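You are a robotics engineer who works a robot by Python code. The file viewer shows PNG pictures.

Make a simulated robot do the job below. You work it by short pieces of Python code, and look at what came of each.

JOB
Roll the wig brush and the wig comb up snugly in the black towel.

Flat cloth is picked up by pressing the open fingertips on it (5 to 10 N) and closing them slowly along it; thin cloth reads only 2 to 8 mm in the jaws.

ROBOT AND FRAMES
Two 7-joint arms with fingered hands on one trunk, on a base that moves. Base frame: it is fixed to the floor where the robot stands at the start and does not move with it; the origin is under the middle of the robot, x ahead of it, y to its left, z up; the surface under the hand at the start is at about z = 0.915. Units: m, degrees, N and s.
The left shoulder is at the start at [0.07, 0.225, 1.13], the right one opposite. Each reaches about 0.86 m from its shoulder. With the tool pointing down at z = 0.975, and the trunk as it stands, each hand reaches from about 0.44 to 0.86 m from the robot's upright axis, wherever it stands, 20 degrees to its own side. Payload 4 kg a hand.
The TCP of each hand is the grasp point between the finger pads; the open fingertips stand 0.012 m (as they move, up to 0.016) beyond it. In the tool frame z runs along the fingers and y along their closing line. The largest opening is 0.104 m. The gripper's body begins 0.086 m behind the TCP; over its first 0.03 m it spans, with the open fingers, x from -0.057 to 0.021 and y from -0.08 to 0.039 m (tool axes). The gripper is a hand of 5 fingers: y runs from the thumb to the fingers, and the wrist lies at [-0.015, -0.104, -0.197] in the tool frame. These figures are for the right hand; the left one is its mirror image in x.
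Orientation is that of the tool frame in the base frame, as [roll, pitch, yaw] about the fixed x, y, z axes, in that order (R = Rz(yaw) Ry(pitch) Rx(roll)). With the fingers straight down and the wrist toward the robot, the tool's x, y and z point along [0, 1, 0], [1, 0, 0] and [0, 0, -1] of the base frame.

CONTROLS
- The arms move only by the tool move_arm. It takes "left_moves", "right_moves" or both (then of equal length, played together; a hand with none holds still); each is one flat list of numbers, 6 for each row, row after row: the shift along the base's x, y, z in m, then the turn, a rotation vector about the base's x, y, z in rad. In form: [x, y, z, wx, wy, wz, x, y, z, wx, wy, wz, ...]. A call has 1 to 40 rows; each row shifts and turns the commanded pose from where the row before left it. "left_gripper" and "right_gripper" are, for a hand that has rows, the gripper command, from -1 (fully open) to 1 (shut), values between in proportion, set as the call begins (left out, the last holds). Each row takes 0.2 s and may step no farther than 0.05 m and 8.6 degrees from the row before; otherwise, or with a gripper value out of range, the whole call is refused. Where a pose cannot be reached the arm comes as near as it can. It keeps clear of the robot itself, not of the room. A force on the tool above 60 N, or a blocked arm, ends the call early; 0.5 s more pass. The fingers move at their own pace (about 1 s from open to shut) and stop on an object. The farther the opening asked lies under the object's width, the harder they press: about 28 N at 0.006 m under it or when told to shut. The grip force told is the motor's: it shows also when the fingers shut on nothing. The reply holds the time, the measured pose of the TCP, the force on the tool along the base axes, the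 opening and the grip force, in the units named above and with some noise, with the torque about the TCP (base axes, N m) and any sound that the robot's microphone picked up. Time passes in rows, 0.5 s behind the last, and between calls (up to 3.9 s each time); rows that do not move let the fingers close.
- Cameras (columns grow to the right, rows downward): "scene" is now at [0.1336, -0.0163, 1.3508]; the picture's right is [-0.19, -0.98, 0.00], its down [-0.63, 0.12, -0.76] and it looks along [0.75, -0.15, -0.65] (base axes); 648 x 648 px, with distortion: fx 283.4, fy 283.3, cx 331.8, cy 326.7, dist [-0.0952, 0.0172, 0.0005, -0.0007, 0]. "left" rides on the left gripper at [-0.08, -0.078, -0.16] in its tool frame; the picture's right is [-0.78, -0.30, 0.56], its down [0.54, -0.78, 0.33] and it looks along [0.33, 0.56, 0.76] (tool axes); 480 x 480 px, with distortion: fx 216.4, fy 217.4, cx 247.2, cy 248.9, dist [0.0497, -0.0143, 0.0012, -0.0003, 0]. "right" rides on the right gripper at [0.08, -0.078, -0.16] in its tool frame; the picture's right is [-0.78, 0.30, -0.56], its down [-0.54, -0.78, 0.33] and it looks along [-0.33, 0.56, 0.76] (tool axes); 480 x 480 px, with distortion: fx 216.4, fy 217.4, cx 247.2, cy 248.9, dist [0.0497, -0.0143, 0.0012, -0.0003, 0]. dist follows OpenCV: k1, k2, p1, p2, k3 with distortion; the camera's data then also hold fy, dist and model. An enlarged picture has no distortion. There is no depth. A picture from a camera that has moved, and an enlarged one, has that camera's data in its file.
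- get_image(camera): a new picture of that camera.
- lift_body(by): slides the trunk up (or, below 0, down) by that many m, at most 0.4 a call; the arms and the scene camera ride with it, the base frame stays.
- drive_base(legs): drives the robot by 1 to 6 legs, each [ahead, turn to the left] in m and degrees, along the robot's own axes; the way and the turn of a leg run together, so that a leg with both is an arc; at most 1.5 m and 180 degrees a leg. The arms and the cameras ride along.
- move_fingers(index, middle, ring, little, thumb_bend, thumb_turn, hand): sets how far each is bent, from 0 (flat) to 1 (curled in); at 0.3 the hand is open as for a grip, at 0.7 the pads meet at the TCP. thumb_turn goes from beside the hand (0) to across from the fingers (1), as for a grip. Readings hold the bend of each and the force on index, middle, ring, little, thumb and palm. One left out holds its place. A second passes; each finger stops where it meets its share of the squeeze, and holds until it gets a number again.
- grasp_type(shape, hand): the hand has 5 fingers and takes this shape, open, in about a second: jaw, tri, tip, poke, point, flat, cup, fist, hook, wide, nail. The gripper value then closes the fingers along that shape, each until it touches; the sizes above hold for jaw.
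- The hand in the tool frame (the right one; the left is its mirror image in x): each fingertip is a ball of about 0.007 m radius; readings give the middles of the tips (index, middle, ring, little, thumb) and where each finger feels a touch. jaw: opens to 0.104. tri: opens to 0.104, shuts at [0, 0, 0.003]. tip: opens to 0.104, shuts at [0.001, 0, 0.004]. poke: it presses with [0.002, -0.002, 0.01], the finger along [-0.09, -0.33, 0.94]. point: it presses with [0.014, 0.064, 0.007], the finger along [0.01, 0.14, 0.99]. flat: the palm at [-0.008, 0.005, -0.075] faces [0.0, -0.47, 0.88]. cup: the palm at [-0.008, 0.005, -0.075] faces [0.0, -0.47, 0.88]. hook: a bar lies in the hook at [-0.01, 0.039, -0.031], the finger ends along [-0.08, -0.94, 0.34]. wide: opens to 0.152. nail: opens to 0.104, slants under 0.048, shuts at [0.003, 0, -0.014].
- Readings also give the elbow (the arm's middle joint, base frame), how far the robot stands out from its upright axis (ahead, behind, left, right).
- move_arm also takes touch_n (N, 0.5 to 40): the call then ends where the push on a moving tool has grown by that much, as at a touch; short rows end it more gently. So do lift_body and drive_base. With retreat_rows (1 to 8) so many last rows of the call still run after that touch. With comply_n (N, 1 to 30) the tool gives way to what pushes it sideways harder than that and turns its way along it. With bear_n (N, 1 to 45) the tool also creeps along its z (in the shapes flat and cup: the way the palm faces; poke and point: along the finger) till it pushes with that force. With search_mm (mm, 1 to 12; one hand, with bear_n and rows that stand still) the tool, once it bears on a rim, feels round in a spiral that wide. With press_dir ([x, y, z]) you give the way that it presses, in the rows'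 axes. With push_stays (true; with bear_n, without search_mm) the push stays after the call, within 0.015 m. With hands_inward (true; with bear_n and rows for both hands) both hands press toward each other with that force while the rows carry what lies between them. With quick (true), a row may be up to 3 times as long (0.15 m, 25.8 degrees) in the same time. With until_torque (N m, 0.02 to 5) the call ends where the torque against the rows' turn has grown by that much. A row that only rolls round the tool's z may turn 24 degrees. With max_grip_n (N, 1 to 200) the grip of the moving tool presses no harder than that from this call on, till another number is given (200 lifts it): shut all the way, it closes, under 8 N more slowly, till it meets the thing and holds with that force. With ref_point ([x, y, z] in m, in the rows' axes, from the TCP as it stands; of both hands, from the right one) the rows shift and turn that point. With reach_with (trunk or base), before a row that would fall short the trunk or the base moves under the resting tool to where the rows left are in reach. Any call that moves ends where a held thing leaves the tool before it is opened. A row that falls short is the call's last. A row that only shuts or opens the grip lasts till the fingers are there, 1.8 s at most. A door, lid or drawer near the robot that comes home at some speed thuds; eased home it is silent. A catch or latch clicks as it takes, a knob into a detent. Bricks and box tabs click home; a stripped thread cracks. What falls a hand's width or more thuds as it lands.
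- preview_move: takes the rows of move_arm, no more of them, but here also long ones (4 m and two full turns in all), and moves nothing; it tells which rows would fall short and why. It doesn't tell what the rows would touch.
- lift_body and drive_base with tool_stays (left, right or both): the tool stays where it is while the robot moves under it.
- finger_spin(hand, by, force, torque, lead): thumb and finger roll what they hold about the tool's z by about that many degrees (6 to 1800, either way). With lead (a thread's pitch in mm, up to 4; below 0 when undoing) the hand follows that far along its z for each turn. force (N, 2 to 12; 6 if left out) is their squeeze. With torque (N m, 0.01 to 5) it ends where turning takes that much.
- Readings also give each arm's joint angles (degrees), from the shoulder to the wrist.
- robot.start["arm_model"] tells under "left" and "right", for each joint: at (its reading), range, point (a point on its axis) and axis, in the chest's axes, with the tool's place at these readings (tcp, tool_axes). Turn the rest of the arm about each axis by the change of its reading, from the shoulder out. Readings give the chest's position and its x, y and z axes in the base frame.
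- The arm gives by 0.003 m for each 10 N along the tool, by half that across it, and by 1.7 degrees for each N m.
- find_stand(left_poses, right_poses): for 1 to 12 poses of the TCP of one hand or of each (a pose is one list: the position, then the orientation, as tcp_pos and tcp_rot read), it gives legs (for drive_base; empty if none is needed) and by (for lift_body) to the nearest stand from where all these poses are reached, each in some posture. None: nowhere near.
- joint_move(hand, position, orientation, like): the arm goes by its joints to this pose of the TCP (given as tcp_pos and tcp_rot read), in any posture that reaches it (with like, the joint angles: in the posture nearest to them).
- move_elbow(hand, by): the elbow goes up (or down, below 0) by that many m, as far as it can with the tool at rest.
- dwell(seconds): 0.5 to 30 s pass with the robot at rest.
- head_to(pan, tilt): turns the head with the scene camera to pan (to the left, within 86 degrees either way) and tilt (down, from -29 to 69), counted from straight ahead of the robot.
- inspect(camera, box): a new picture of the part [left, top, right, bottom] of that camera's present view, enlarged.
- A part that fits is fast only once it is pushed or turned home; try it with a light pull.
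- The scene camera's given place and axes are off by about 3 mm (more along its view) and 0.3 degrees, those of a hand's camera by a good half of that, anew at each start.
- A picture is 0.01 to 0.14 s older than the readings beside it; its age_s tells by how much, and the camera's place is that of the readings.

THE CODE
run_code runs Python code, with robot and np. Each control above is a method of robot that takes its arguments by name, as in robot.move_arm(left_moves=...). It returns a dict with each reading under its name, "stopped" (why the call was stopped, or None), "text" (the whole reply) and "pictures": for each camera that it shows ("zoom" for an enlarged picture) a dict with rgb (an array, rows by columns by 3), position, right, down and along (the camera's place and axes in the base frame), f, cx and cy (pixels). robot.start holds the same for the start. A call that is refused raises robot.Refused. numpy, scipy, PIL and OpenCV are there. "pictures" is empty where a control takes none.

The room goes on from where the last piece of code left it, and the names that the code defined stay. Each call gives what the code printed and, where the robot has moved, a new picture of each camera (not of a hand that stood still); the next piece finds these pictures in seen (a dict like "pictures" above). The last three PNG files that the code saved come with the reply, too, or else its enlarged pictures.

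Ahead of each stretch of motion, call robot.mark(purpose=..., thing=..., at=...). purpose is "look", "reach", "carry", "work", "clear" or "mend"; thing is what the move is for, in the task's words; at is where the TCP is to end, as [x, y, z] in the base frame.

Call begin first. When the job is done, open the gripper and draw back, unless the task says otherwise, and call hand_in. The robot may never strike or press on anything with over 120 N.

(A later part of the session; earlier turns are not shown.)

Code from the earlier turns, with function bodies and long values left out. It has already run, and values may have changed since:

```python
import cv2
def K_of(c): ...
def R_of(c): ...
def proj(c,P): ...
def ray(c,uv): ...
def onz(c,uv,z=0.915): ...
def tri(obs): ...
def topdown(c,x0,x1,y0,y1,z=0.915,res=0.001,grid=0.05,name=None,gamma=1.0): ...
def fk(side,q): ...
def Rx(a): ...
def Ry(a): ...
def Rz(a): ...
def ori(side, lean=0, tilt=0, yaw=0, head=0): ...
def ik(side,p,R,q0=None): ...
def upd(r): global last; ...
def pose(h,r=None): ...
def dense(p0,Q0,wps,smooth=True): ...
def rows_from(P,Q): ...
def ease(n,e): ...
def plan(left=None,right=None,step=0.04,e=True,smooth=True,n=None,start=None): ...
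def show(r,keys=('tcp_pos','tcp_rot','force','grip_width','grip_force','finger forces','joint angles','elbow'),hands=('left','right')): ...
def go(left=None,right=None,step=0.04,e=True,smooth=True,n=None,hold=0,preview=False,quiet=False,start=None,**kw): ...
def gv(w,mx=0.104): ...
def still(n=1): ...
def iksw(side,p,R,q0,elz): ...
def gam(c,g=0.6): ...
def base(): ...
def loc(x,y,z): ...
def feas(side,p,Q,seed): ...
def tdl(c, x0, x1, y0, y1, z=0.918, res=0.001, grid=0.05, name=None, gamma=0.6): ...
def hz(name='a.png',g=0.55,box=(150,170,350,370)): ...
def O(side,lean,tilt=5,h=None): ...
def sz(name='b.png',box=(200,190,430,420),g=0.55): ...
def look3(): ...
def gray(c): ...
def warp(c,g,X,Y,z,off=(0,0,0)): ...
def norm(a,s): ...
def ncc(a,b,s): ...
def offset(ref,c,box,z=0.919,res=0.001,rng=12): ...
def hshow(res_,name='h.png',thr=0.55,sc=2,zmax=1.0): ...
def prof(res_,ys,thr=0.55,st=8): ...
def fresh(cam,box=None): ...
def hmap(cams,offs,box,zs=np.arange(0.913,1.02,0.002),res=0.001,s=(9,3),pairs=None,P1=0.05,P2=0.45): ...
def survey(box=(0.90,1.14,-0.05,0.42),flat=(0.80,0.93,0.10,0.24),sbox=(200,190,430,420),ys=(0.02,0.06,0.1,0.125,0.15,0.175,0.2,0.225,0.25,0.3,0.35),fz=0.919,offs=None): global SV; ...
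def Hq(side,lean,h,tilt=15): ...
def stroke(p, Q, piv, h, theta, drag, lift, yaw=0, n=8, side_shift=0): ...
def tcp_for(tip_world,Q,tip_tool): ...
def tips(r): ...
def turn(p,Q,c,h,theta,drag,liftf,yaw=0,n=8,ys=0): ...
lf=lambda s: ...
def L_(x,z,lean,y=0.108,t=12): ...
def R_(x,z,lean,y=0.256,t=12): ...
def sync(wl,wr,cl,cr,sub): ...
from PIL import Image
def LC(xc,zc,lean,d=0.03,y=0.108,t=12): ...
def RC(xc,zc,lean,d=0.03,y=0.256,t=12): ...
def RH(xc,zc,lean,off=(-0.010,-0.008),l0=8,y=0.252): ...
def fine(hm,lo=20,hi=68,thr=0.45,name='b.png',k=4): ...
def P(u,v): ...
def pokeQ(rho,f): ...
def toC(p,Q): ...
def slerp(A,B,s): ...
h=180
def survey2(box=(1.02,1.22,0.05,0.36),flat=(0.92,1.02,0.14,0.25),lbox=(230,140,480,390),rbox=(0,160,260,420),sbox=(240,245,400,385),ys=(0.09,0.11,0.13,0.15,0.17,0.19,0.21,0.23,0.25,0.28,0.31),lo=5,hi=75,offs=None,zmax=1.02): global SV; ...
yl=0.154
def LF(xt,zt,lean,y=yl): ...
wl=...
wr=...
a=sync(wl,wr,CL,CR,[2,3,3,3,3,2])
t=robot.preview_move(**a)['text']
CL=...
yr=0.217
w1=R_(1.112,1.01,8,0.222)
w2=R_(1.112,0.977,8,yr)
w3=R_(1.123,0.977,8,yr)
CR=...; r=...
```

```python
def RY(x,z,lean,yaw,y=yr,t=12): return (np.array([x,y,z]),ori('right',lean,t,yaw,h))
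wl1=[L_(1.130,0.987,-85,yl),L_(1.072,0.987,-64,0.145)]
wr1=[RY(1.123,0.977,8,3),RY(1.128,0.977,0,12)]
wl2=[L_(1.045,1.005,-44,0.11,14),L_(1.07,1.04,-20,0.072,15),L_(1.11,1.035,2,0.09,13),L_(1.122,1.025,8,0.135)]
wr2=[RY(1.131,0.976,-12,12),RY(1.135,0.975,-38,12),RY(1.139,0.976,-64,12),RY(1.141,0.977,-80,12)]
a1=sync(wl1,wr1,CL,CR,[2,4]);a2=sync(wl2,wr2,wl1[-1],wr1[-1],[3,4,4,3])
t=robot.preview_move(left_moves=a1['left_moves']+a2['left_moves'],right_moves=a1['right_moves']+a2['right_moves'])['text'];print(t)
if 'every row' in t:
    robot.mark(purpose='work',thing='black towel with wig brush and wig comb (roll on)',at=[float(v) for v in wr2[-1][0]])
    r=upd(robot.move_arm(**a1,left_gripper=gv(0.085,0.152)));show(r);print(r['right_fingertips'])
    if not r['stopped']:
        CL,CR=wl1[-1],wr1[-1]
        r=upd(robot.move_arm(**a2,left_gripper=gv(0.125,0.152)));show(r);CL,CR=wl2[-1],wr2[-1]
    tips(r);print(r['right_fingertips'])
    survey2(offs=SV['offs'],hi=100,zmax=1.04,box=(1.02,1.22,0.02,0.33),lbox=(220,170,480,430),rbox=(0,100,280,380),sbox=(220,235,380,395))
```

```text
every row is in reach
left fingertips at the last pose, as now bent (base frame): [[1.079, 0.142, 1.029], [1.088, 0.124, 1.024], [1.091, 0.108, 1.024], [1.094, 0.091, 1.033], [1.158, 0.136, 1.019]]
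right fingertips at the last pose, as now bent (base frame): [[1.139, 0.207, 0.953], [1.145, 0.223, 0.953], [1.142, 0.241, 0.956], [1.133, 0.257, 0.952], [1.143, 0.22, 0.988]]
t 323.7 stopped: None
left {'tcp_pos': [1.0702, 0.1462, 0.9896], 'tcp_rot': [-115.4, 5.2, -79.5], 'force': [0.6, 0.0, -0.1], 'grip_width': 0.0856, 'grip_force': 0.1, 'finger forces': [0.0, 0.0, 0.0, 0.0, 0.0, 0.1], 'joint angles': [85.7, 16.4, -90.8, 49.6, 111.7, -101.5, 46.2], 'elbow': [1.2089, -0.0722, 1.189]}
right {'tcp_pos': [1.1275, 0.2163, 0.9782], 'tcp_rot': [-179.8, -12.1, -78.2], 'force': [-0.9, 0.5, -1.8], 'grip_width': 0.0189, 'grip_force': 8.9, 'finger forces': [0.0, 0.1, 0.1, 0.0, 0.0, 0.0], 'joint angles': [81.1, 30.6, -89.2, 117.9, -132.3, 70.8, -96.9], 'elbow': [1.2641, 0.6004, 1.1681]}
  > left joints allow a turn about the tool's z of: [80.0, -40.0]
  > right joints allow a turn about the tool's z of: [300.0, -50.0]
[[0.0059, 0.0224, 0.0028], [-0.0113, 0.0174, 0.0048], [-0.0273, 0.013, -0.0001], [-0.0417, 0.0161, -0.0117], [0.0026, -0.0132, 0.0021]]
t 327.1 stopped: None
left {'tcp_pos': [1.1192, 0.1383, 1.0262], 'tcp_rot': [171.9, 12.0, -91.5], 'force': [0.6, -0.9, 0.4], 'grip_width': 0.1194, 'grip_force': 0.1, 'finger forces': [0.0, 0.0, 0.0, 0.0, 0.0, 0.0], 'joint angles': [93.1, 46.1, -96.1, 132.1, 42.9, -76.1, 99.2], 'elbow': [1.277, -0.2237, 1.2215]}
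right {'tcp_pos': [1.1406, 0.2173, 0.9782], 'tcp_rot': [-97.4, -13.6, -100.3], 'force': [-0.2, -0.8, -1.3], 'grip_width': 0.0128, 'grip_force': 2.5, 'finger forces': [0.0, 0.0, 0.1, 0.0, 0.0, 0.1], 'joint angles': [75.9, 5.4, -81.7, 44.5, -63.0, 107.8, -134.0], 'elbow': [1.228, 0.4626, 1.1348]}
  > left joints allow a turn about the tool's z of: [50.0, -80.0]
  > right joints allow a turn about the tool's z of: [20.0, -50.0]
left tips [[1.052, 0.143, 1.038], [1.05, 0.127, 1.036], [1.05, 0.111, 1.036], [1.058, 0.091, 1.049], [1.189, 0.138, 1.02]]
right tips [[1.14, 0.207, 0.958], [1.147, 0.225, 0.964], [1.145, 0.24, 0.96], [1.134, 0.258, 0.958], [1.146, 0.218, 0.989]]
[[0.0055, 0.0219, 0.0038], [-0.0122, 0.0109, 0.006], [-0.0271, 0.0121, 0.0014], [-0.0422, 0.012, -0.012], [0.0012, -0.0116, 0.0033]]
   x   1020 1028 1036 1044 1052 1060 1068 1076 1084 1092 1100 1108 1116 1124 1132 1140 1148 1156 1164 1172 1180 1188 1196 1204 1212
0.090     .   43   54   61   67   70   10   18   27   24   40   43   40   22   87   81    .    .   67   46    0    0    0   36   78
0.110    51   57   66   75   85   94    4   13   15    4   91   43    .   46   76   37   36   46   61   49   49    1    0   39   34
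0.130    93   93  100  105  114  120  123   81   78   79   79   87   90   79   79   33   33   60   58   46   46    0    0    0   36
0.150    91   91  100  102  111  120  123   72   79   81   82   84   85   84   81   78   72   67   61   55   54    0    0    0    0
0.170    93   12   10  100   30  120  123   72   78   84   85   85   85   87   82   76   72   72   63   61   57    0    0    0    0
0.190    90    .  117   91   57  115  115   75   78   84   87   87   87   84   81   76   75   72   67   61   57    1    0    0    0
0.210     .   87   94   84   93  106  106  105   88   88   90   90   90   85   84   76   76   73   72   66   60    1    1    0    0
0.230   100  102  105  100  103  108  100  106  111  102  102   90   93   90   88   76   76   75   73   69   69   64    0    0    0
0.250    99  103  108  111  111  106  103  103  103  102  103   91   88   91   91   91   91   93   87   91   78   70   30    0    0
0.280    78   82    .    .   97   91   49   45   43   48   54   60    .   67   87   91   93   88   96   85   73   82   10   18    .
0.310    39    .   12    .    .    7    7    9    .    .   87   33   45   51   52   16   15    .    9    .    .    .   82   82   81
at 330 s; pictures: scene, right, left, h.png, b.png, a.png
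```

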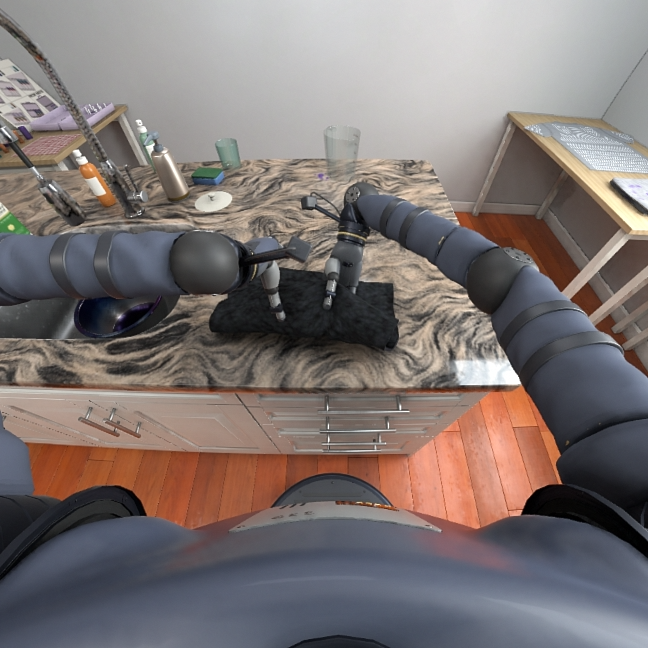

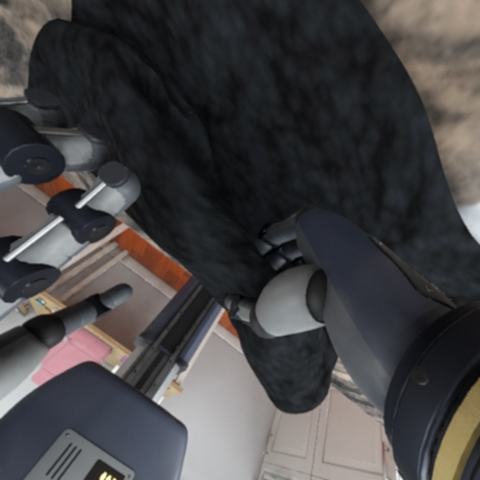

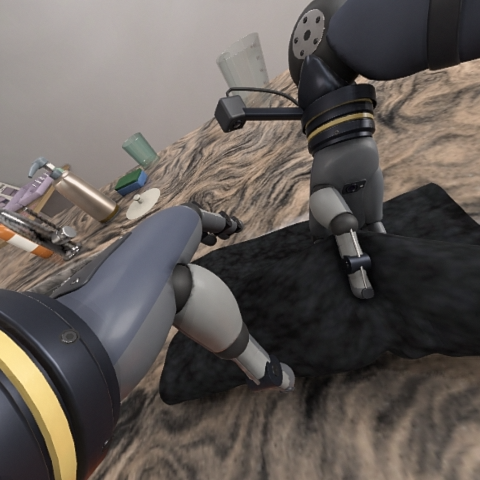

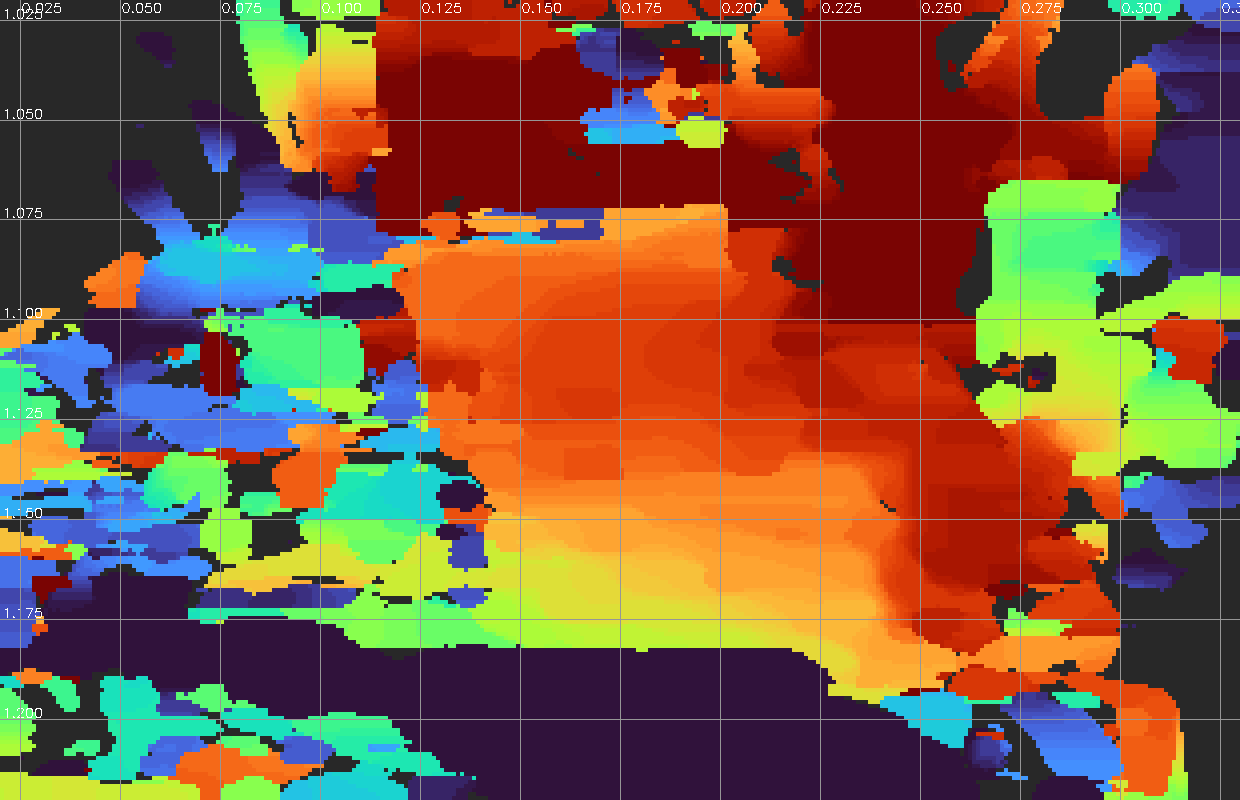

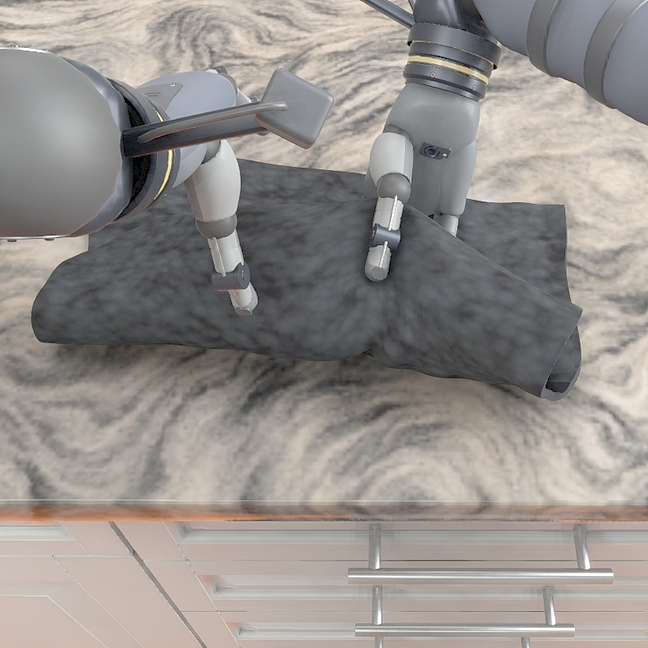

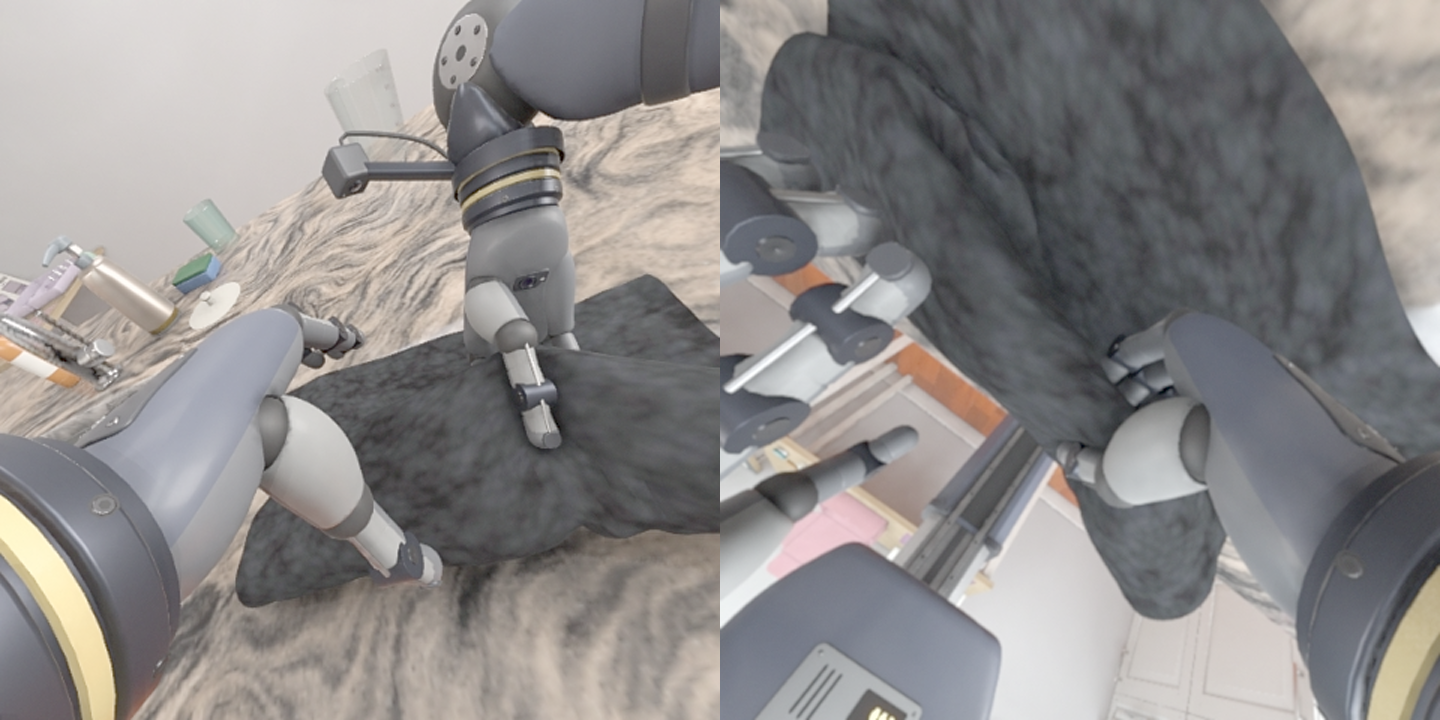

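```python
z=SV['z'];l=SV['l'];r_=SV['r']
Image.fromarray(np.hstack([tdl(c,0.88,1.28,-0.08,0.44,z=0.921,res=0.0009,gamma=0.5) for c in (z,l,r_)])).save('a.png')
a=fresh('scene',(340,285,420,365));b=fresh('right',(0,0,260,260))
Image.fromarray(np.hstack([cv2.resize(gam(c,0.45),(800,800),interpolation=cv2.INTER_CUBIC) for c in (a,b)])).save('b.png')
hm=hmap([z,l,r_],SV['offs'],(1.0,1.24,-0.06,0.42),zs=np.arange(0.915,1.03,0.002));fine(hm,lo=5,hi=100,name='h.png',k=3);prof(hm,(-0.01,0.02,0.05,0.08,0.3,0.33,0.36),thr=0.45)
```

```text
x   1000 1008 1016 1024 1032 1040 1048 1056 1064 1072 1080 1088 1096 1104 1112 1120 1128 1136 1144 1152 1160 1168 1176 1184 1192 1200 1208 1216 1224 1232
-0.010     .   78   86   90   90    .   64    .    .   20   22   32   38   40   40   42   48   50   50   20    0    0    0    0    0    0    0    .   14    .
0.020    72   92   98  102  104  106  110  114    .    .   76   84   40   42   40   46   44   54   52   48    2    0    0    0    0    0    0    0    0    .
0.050     .   12    .    .    .   64   70   76   80   82   86  114  112  114    .    .   76   54   58   52    0    0    0    0    0    0    0    0    .    .
0.080     .    .    .   28    .    .   10    4   40   22   24   28    .   44   40    6   20    .    .    .    .   10    0    0    0    0    0    0    0   24
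0.300   102    .    .    .    .  112  112  104   52    8   12   12    .   52   34    0   52   46    8   34   44    4    .  104   96    .  100   62    .   72
0.330     8    4    8   10    8    6    6    8    8    8    6    8   92    .    4    .   80    6    .   44   44   72   78   98   94   96   98    .    .    .
0.360     2    2    6    8   10    8    8    8    8    8    8    8  104    .    .  102   90    .    .    .    .   74   48    .   96    .    .    .    .   78
at 330 s; pictures: a.png, b.png, h.png
```

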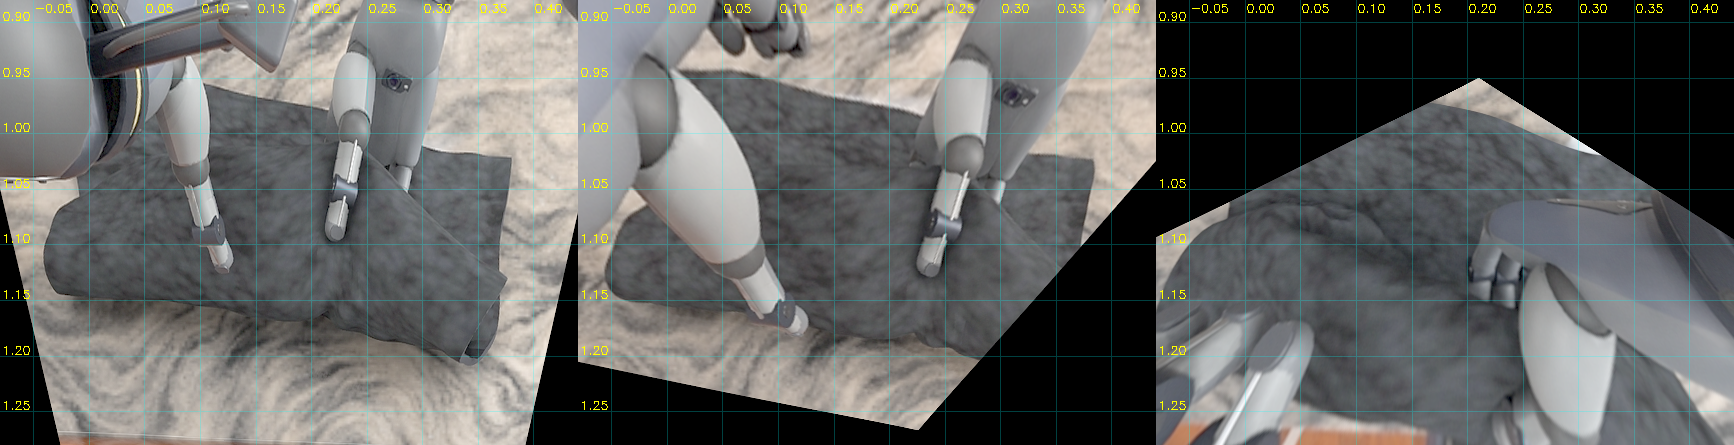

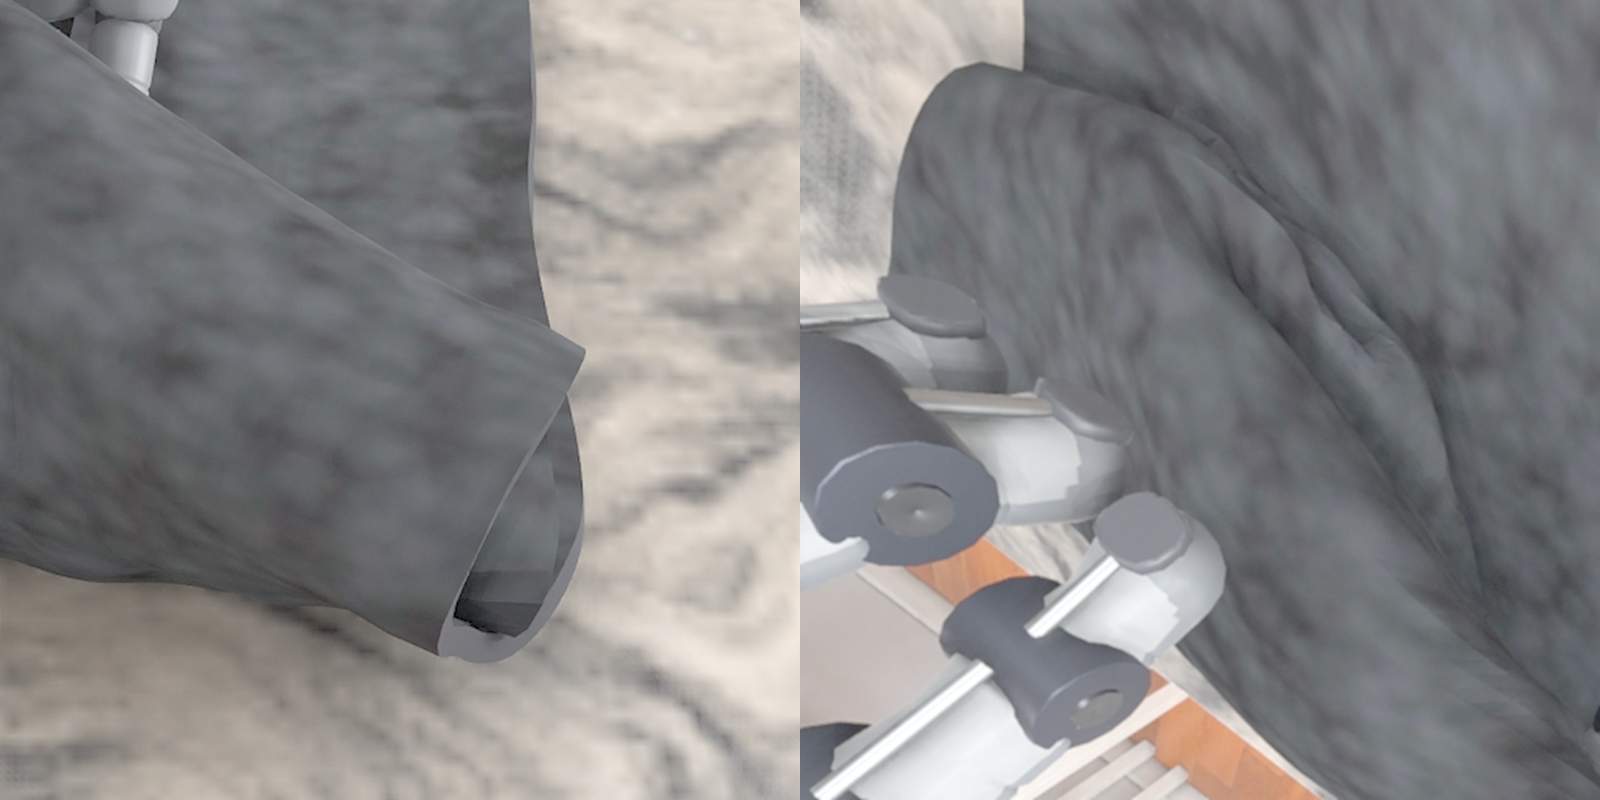

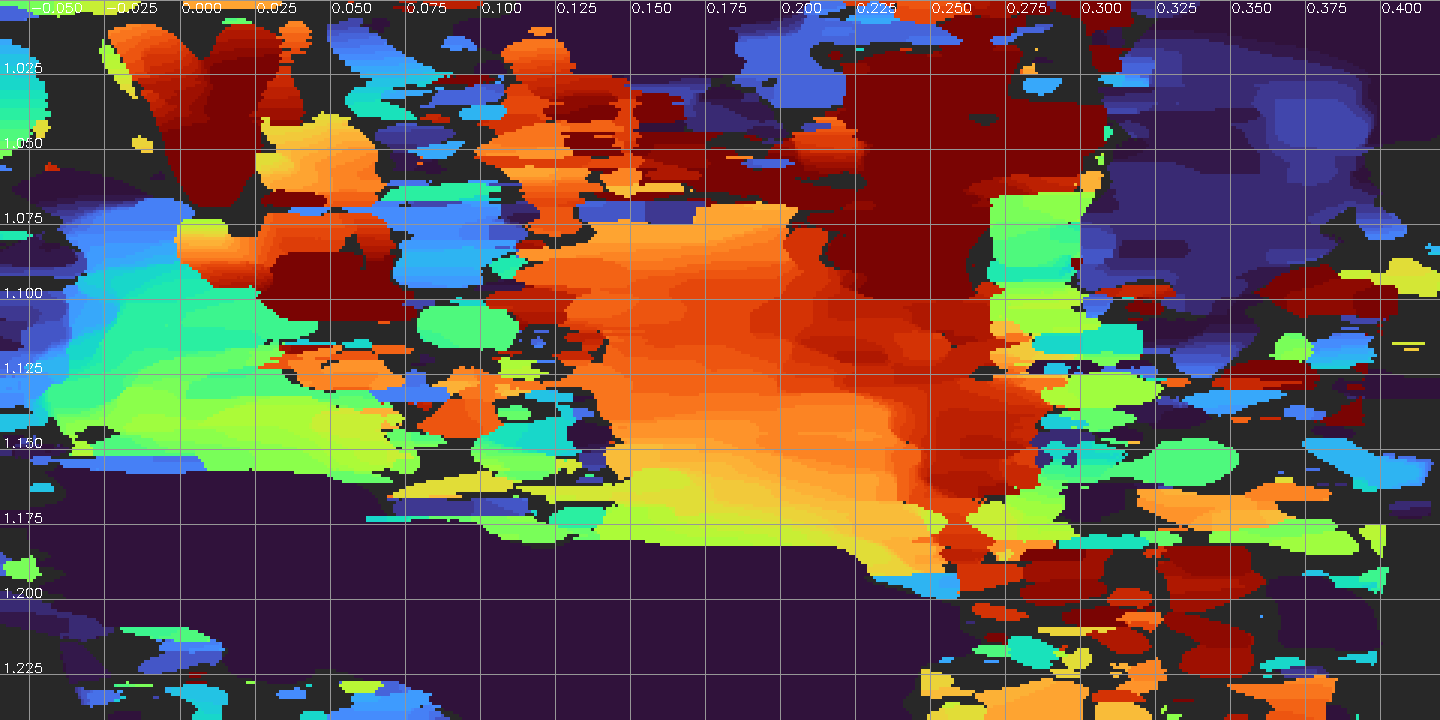

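```python
yl=0.150
w1=L_(1.128,0.99,9,0.146);w2=L_(1.130,0.937,10,yl)
r=go(left=[w1,w2],start={'left':CL},step=0.022,preview=True)
if 'every row' in r['text']:
    robot.mark(purpose='reach',thing='towel roll (at the brush head)',at=[1.13,yl,0.937])
    r=go(left=[w1,w2],start={'left':CL},step=0.022,left_gripper=gv(0.138,0.152),quiet=True);CL=w2;show(r);tips(r)
    if not r['stopped']:
        r=upd(robot.move_arm(left_moves=still(11),left_gripper=gv(0.045,0.152),max_grip_n=16));show(r);tips(r);print(r['left_fingertips'])
        hz('a.png',0.5,box=(120,150,400,430));z=sz('b.png',box=(200,215,420,435),g=0.5)
```

```text
6 rows every row is in reach
left fingertips at the last pose, as now bent (base frame): [[1.063, 0.156, 0.952], [1.06, 0.139, 0.95], [1.06, 0.122, 0.95], [1.068, 0.103, 0.965], [1.199, 0.149, 0.93]]
t 331.9 stopped: None
left {'tcp_pos': [1.128, 0.1516, 0.9372], 'tcp_rot': [169.8, 11.8, -92.0], 'force': [-0.9, 0.0, -0.5], 'grip_width': 0.1378, 'grip_force': 0.0, 'finger forces': [0.0, 0.0, 0.0, 0.1, 0.0, 0.0], 'joint angles': [81.8, 41.9, -104.4, 129.9, 22.7, -75.1, 107.6], 'elbow': [1.2658, -0.2058, 1.1716]}
right {'tcp_pos': [1.1408, 0.2172, 0.9777], 'tcp_rot': [-97.4, -13.6, -100.2], 'force': [-0.8, 0.0, -0.6], 'grip_width': 0.0128, 'grip_force': 2.4, 'finger forces': [0.0, 0.0, 0.1, 0.0, 0.0, 0.1], 'joint angles': [76.0, 5.3, -82.7, 44.3, -62.4, 107.3, -134.4], 'elbow': [1.2291, 0.4621, 1.1354]}
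  > left joints allow a turn about the tool's z of: [80.0, -80.0]
left tips [[1.055, 0.156, 0.959], [1.053, 0.139, 0.956], [1.054, 0.121, 0.955], [1.06, 0.101, 0.972], [1.205, 0.15, 0.931]]
right tips [[1.14, 0.207, 0.957], [1.147, 0.224, 0.964], [1.144, 0.24, 0.96], [1.134, 0.258, 0.958], [1.146, 0.218, 0.989]]
t 334.8 stopped: None
left {'tcp_pos': [1.1294, 0.151, 0.9372], 'tcp_rot': [169.7, 11.5, -92.0], 'force': [0.8, -1.7, -3.0], 'grip_width': 0.0559, 'grip_force': 15.9, 'finger forces': [0.0, 0.0, 0.1, 0.1, 0.0, 0.0], 'joint angles': [81.8, 41.9, -104.6, 130.0, 22.6, -75.4, 107.5], 'elbow': [1.2658, -0.2058, 1.1716]}
right {'tcp_pos': [1.1409, 0.2174, 0.9783], 'tcp_rot': [-97.2, -13.4, -100.3], 'force': [-0.4, 1.7, 1.5], 'grip_width': 0.0104, 'grip_force': 0.7, 'finger forces': [0.1, 0.0, 0.0, 0.0, 0.0, 0.0], 'joint angles': [76.1, 5.3, -82.7, 44.2, -62.3, 107.5, -134.4], 'elbow': [1.2297, 0.4592, 1.1354]}
  > left joints allow a turn about the tool's z of: [80.0, -80.0]
left tips [[1.088, 0.158, 0.94], [1.102, 0.141, 0.936], [1.092, 0.124, 0.939], [1.073, 0.105, 0.959], [1.159, 0.15, 0.928]]
right tips [[1.14, 0.206, 0.955], [1.146, 0.226, 0.969], [1.143, 0.241, 0.961], [1.135, 0.259, 0.96], [1.147, 0.22, 0.993]]
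[[-0.006, 0.0415, 0.0057], [0.0107, 0.0265, 0.0034], [0.0271, 0.0369, -0.0003], [0.043, 0.0593, -0.0211], [0.0019, -0.0305, 0.0031]]
at 337 s; pictures: scene, left, a.png, b.png
```

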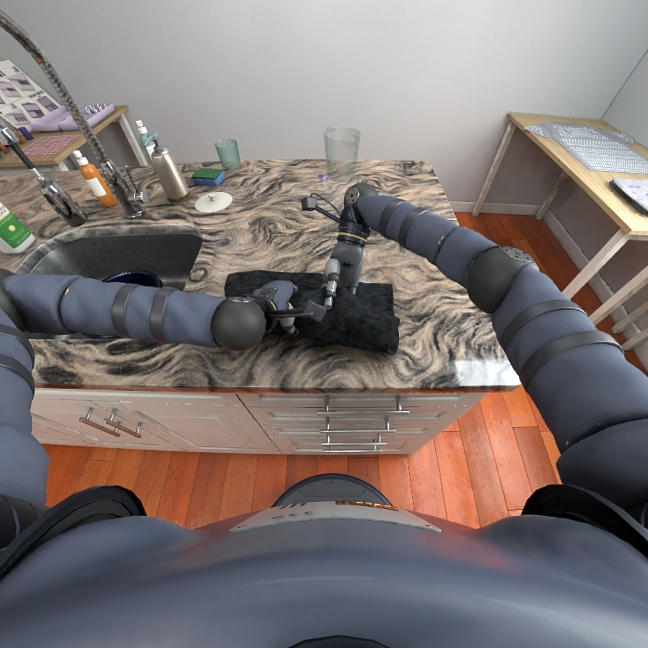

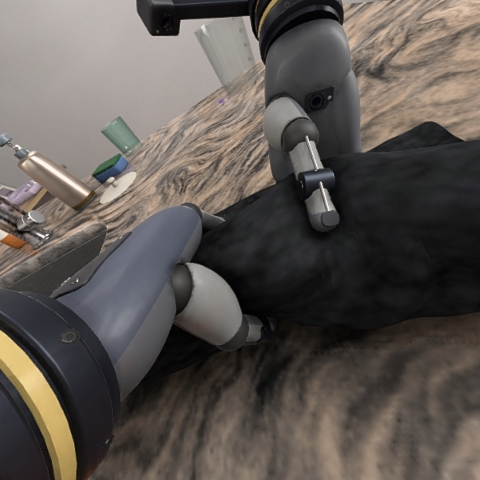

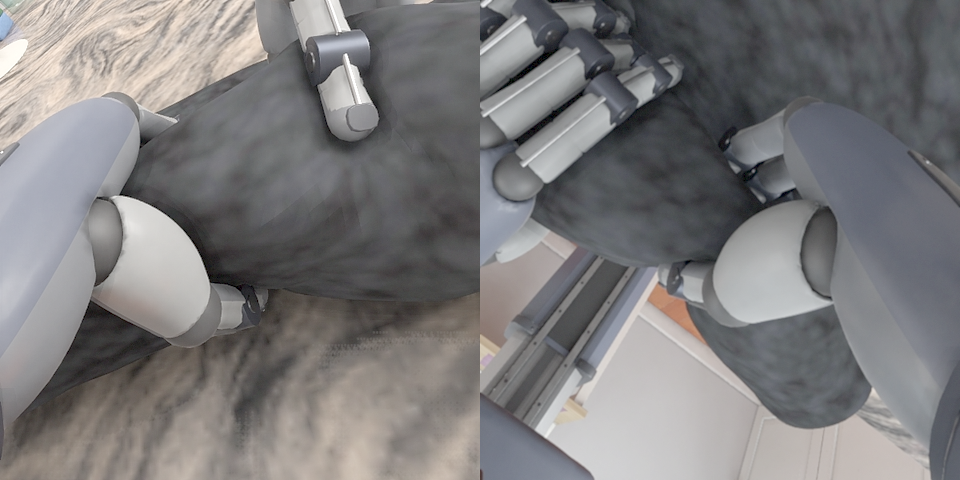

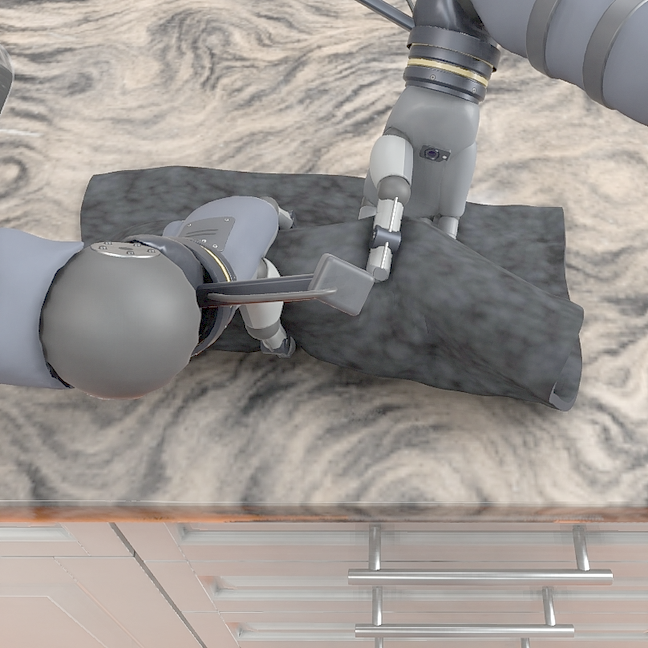

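```python
w=[RY(1.136,0.987,-77,7),RY(1.078,0.988,-62,0,0.228),RY(1.048,1.0,-48,0,0.25)]
a=sync([CL]*3,w,CL,CR,[2,3,3]);a.pop('left_moves')
t=robot.preview_move(**a)['text'];print(t)
if 'every row' in t:
    robot.mark(purpose='clear',thing='towel roll (at the brush neck)',at=[float(v) for v in w[-1][0]])
    r=upd(robot.move_arm(**a,right_gripper=gv(0.068)));show(r);CR=w[-1] if not r['stopped'] else pose('right');tips(r);print(r['left_fingertips'])
    survey2(offs=SV['offs'],hi=110,zmax=1.05,box=(1.04,1.26,0.12,0.42),lbox=(240,100,480,340),rbox=(100,200,380,480),sbox=(280,245,430,395),ys=(0.17,0.19,0.21,0.23,0.25,0.28,0.31,0.34))
```

```text
every row is in reach
right fingertips at the last pose, as now bent (base frame): [[1.033, 0.244, 0.981], [1.048, 0.261, 0.992], [1.044, 0.277, 0.988], [1.038, 0.296, 0.994], [1.06, 0.25, 1.009]]
t 344.6 stopped: None
left {'tcp_pos': [1.1282, 0.1517, 0.9376], 'tcp_rot': [169.8, 11.8, -91.9], 'force': [0.0, -0.3, -0.9], 'grip_width': 0.041, 'grip_force': 0.9, 'finger forces': [0.0, 0.1, 0.0, 0.1, 0.0, 0.0], 'joint angles': [81.7, 41.9, -104.5, 129.9, 22.7, -75.2, 107.6], 'elbow': [1.2658, -0.2058, 1.1716]}
right {'tcp_pos': [1.0484, 0.253, 1.0008], 'tcp_rot': [-131.6, -7.8, -98.9], 'force': [0.5, -0.1, -0.1], 'grip_width': 0.0681, 'grip_force': 0.1, 'finger forces': [0.0, 0.0, 0.0, 0.0, 0.0, 0.0], 'joint angles': [87.8, 11.5, -87.2, 55.3, -79.4, 92.1, -130.0], 'elbow': [1.2232, 0.4983, 1.2009]}
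  > right joints allow a turn about the tool's z of: [50.0, -40.0]
left tips [[1.089, 0.159, 0.942], [1.111, 0.142, 0.933], [1.097, 0.125, 0.937], [1.073, 0.105, 0.958], [1.155, 0.153, 0.93]]
right tips [[1.023, 0.246, 0.969], [1.026, 0.263, 0.966], [1.025, 0.28, 0.967], [1.017, 0.297, 0.972], [1.078, 0.252, 1.03]]
[[-0.0066, 0.0389, 0.0041], [0.0105, 0.0165, 0.005], [0.0271, 0.0308, 0.0], [0.0434, 0.0579, -0.0204], [-0.0006, -0.0277, 0.0034]]
   x   1040 1048 1056 1064 1072 1080 1088 1096 1104 1112 1120 1128 1136 1144 1152 1160 1168 1176 1184 1192 1200 1208 1216 1224 1232 1240 1248 1256
0.170    43   31   36   24   51   36   63   69   73   16   67   22   64   64   66   39   63   48   25   25    .    .    1   12   22   22   19    .
0.190    31   40   37   27   63   82   72   69   78   16   72  100   88   61    .   36   58   58   31    9   10   36   13   13   12    9    .    3
0.210    34   30   36   34   64   70   72   64    3   13   94   91   88   31   45   31   52   49   40  121  121  124   13   13   13    .    3    3
0.230    31   27    .   24   64   66   70   31   15   90   90   87   85   78   67   58   49   51   39   13    7   84   15   15   22    3    3    3
0.250    37   55   73   72   67   60   97   40   87   84   90   87   87   78   73   67   58   48   34   21   25   25   15   10    3    3    3    3
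0.280    45   52   79   87   76   82   99   37   79   82   79   84   85   85   75   78   63   51    .   25   24   22   22   15    4    3    3    3
0.310    48   49   90   64   78    .   87   70   27   31   33    .   75   34    .   88    .   48    .    .    0   96   51   30    .    3    1    3
0.340    27   46   54   58   81   78   61   78   90   90    .    .    .   21    .    .  133    .    .   73   84   85   63   10   10   12    7    3
at 345 s; pictures: scene, right, h.png, b.png, a.png
```

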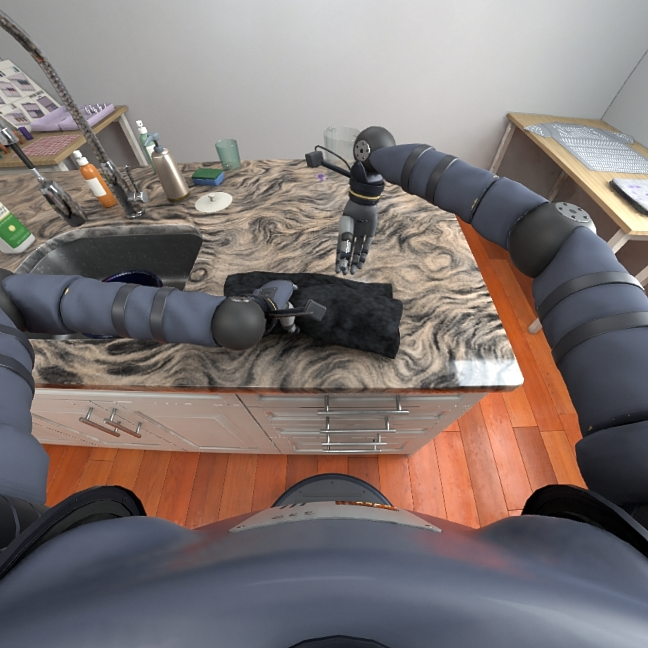

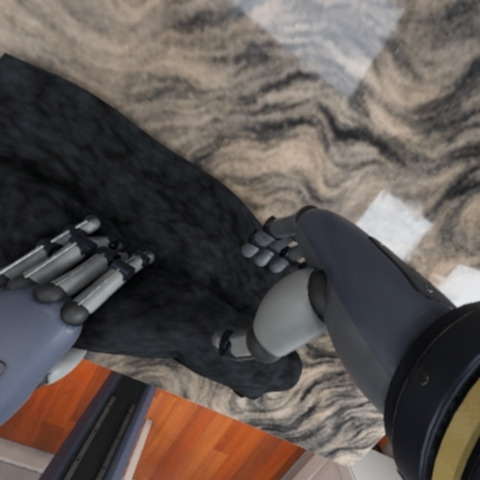

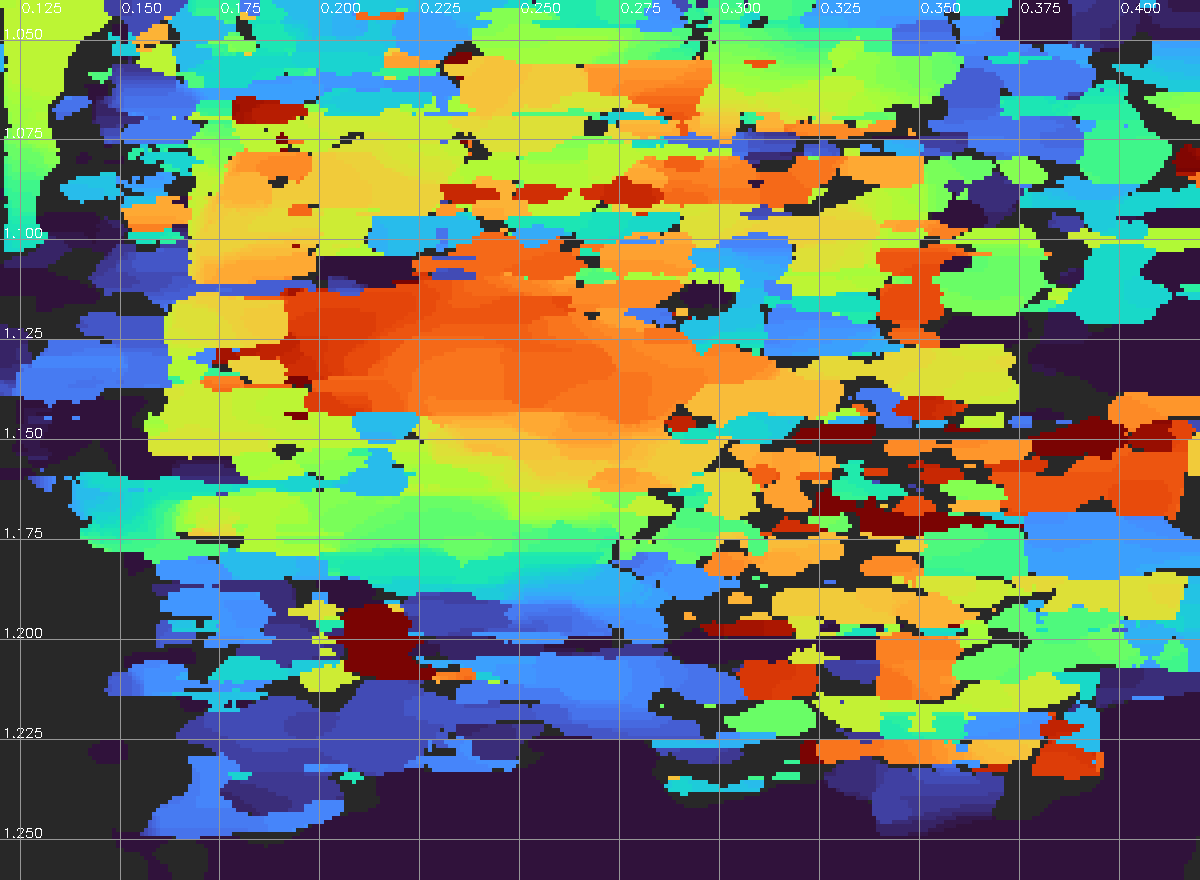

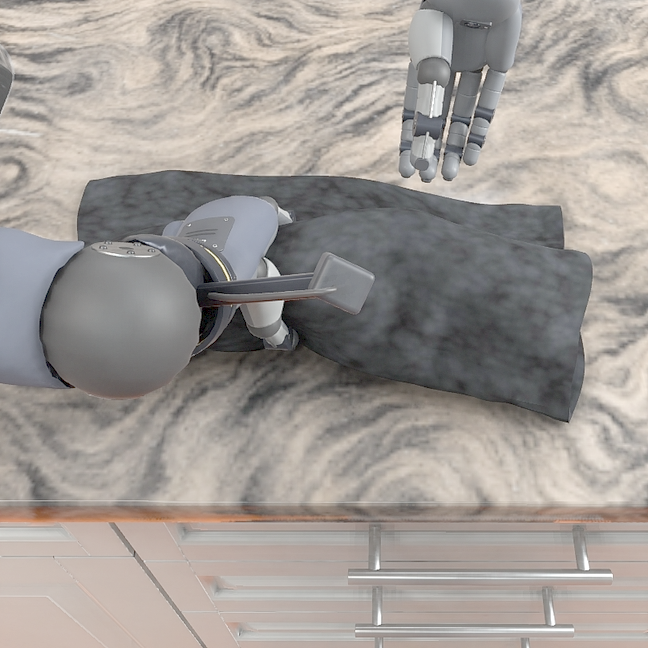

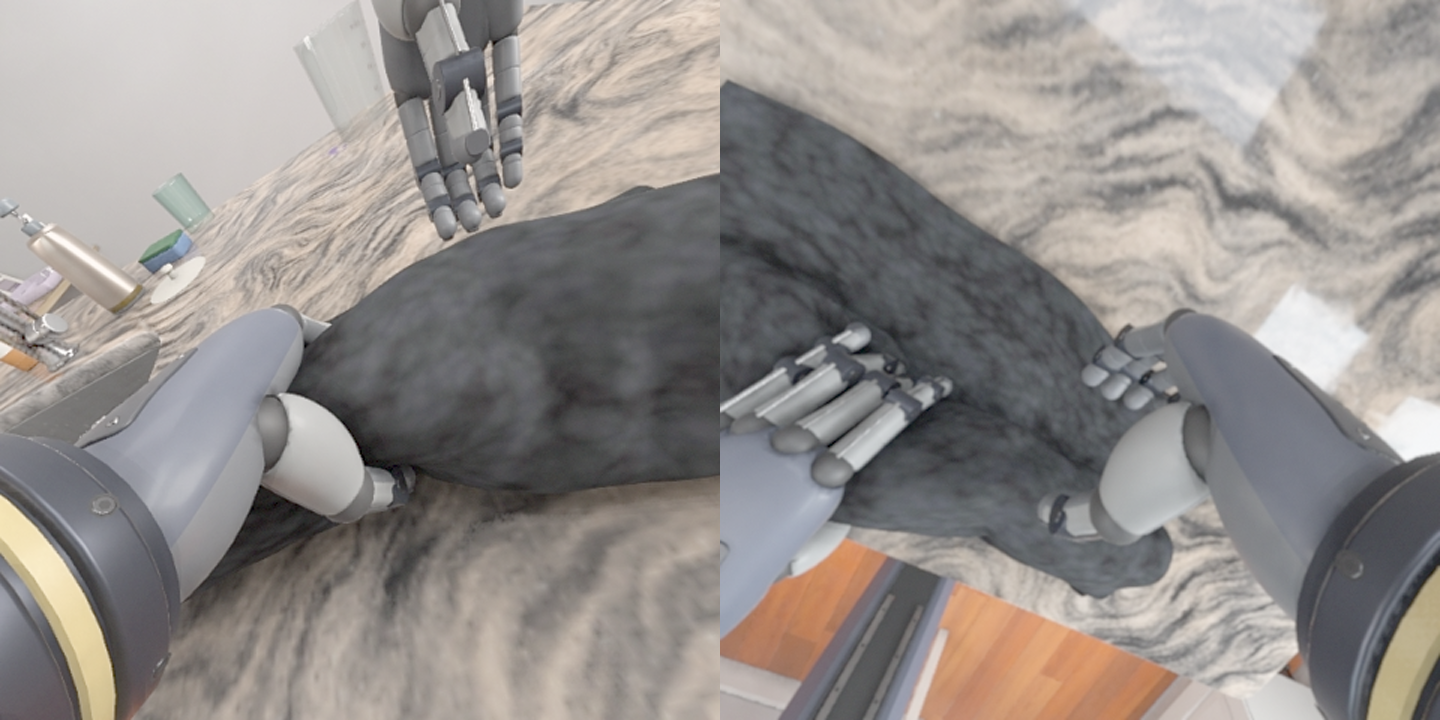

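```python
w=[R_(1.08,1.045,-25,0.29),R_(1.14,1.06,3,0.315)]
r=go(right=w,start={'right':CR},preview=True)
if 'every row' in r['text']:
    robot.mark(purpose='reach',thing='towel roll (right half)',at=[1.15,0.30,0.95])
    r=go(right=w,start={'right':CR},right_gripper=-1);CR=w[-1]
    survey2(offs=SV['offs'],hi=110,zmax=1.05,box=(1.04,1.26,0.12,0.42),lbox=(240,100,480,340),rbox=(0,160,280,440),sbox=(280,245,430,395),ys=(0.17,0.19,0.21,0.23,0.25,0.28,0.31,0.34))
```

```text
8 rows every row is in reach
right fingertips at the last pose, as now bent (base frame): [[1.098, 0.309, 1.06], [1.098, 0.326, 1.056], [1.097, 0.343, 1.057], [1.097, 0.36, 1.066], [1.181, 0.315, 1.055]]
t 347.1 stopped: None
right {'tcp_pos': [1.139, 0.3161, 1.0601], 'tcp_rot': [176.9, -12.0, -89.3], 'force': [-0.2, 1.5, 0.7], 'grip_width': 0.1015, 'grip_force': 0.1, 'finger forces': [0.0, 0.0, 0.0, 0.0, 0.0, 0.1], 'joint angles': [94.7, 47.0, -88.7, 130.7, -123.7, 76.2, -90.3], 'elbow': [1.3167, 0.6724, 1.2322]}
  > right joints allow a turn about the tool's z of: [300.0, -50.0]
   x   1040 1048 1056 1064 1072 1080 1088 1096 1104 1112 1120 1128 1136 1144 1152 1160 1168 1176 1184 1192 1200 1208 1216 1224 1232 1240 1248 1256
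0.170    43   25   34   46   96   25   63   69   73    .   34  100   99   99    4    9    1    1    1    1    1    3    3    3    3    1    .    .
0.190    31   37    .   18    9   10   88    .   96   97   97   97   99   91   87   79   63   55    3    1    1    3    3    3    3    3    3    3
0.210     6   42  112   42    9    9   12   19   94   96   94   91   88   81   76   72   57   48    3    3    1    3    3    3    3    3    3    3
0.230    88   51   79   61   64   73   58  120   90   91   88   84   82   75   69   63   52   42   40   15    1    3    3    3    3    3    3    3
0.250    54   54   58   64   67    .   42   46   87   87   87   85   84   79   72   64   57   48   37   13    0    1    3    3    3    1    1    3
0.280    21   51   52   54   64   70   64   52   72   79   82   84   84   81   75   70   58   46   39   27   12    0    1    1    1    1    1    1
0.310     7    7   18   42   43   61   64   64   67   60   76   76   78   75   73   70   63   54   46   36   28    .    0    1    0    0    0    0
0.340     6    6   12    .   63    6    3    1   30    .    3   34    .    .   63    .    .    .   48   63   36   25    1    1    1    1    0    .
at 347 s; pictures: scene, right, h.png, b.png, a.png
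```

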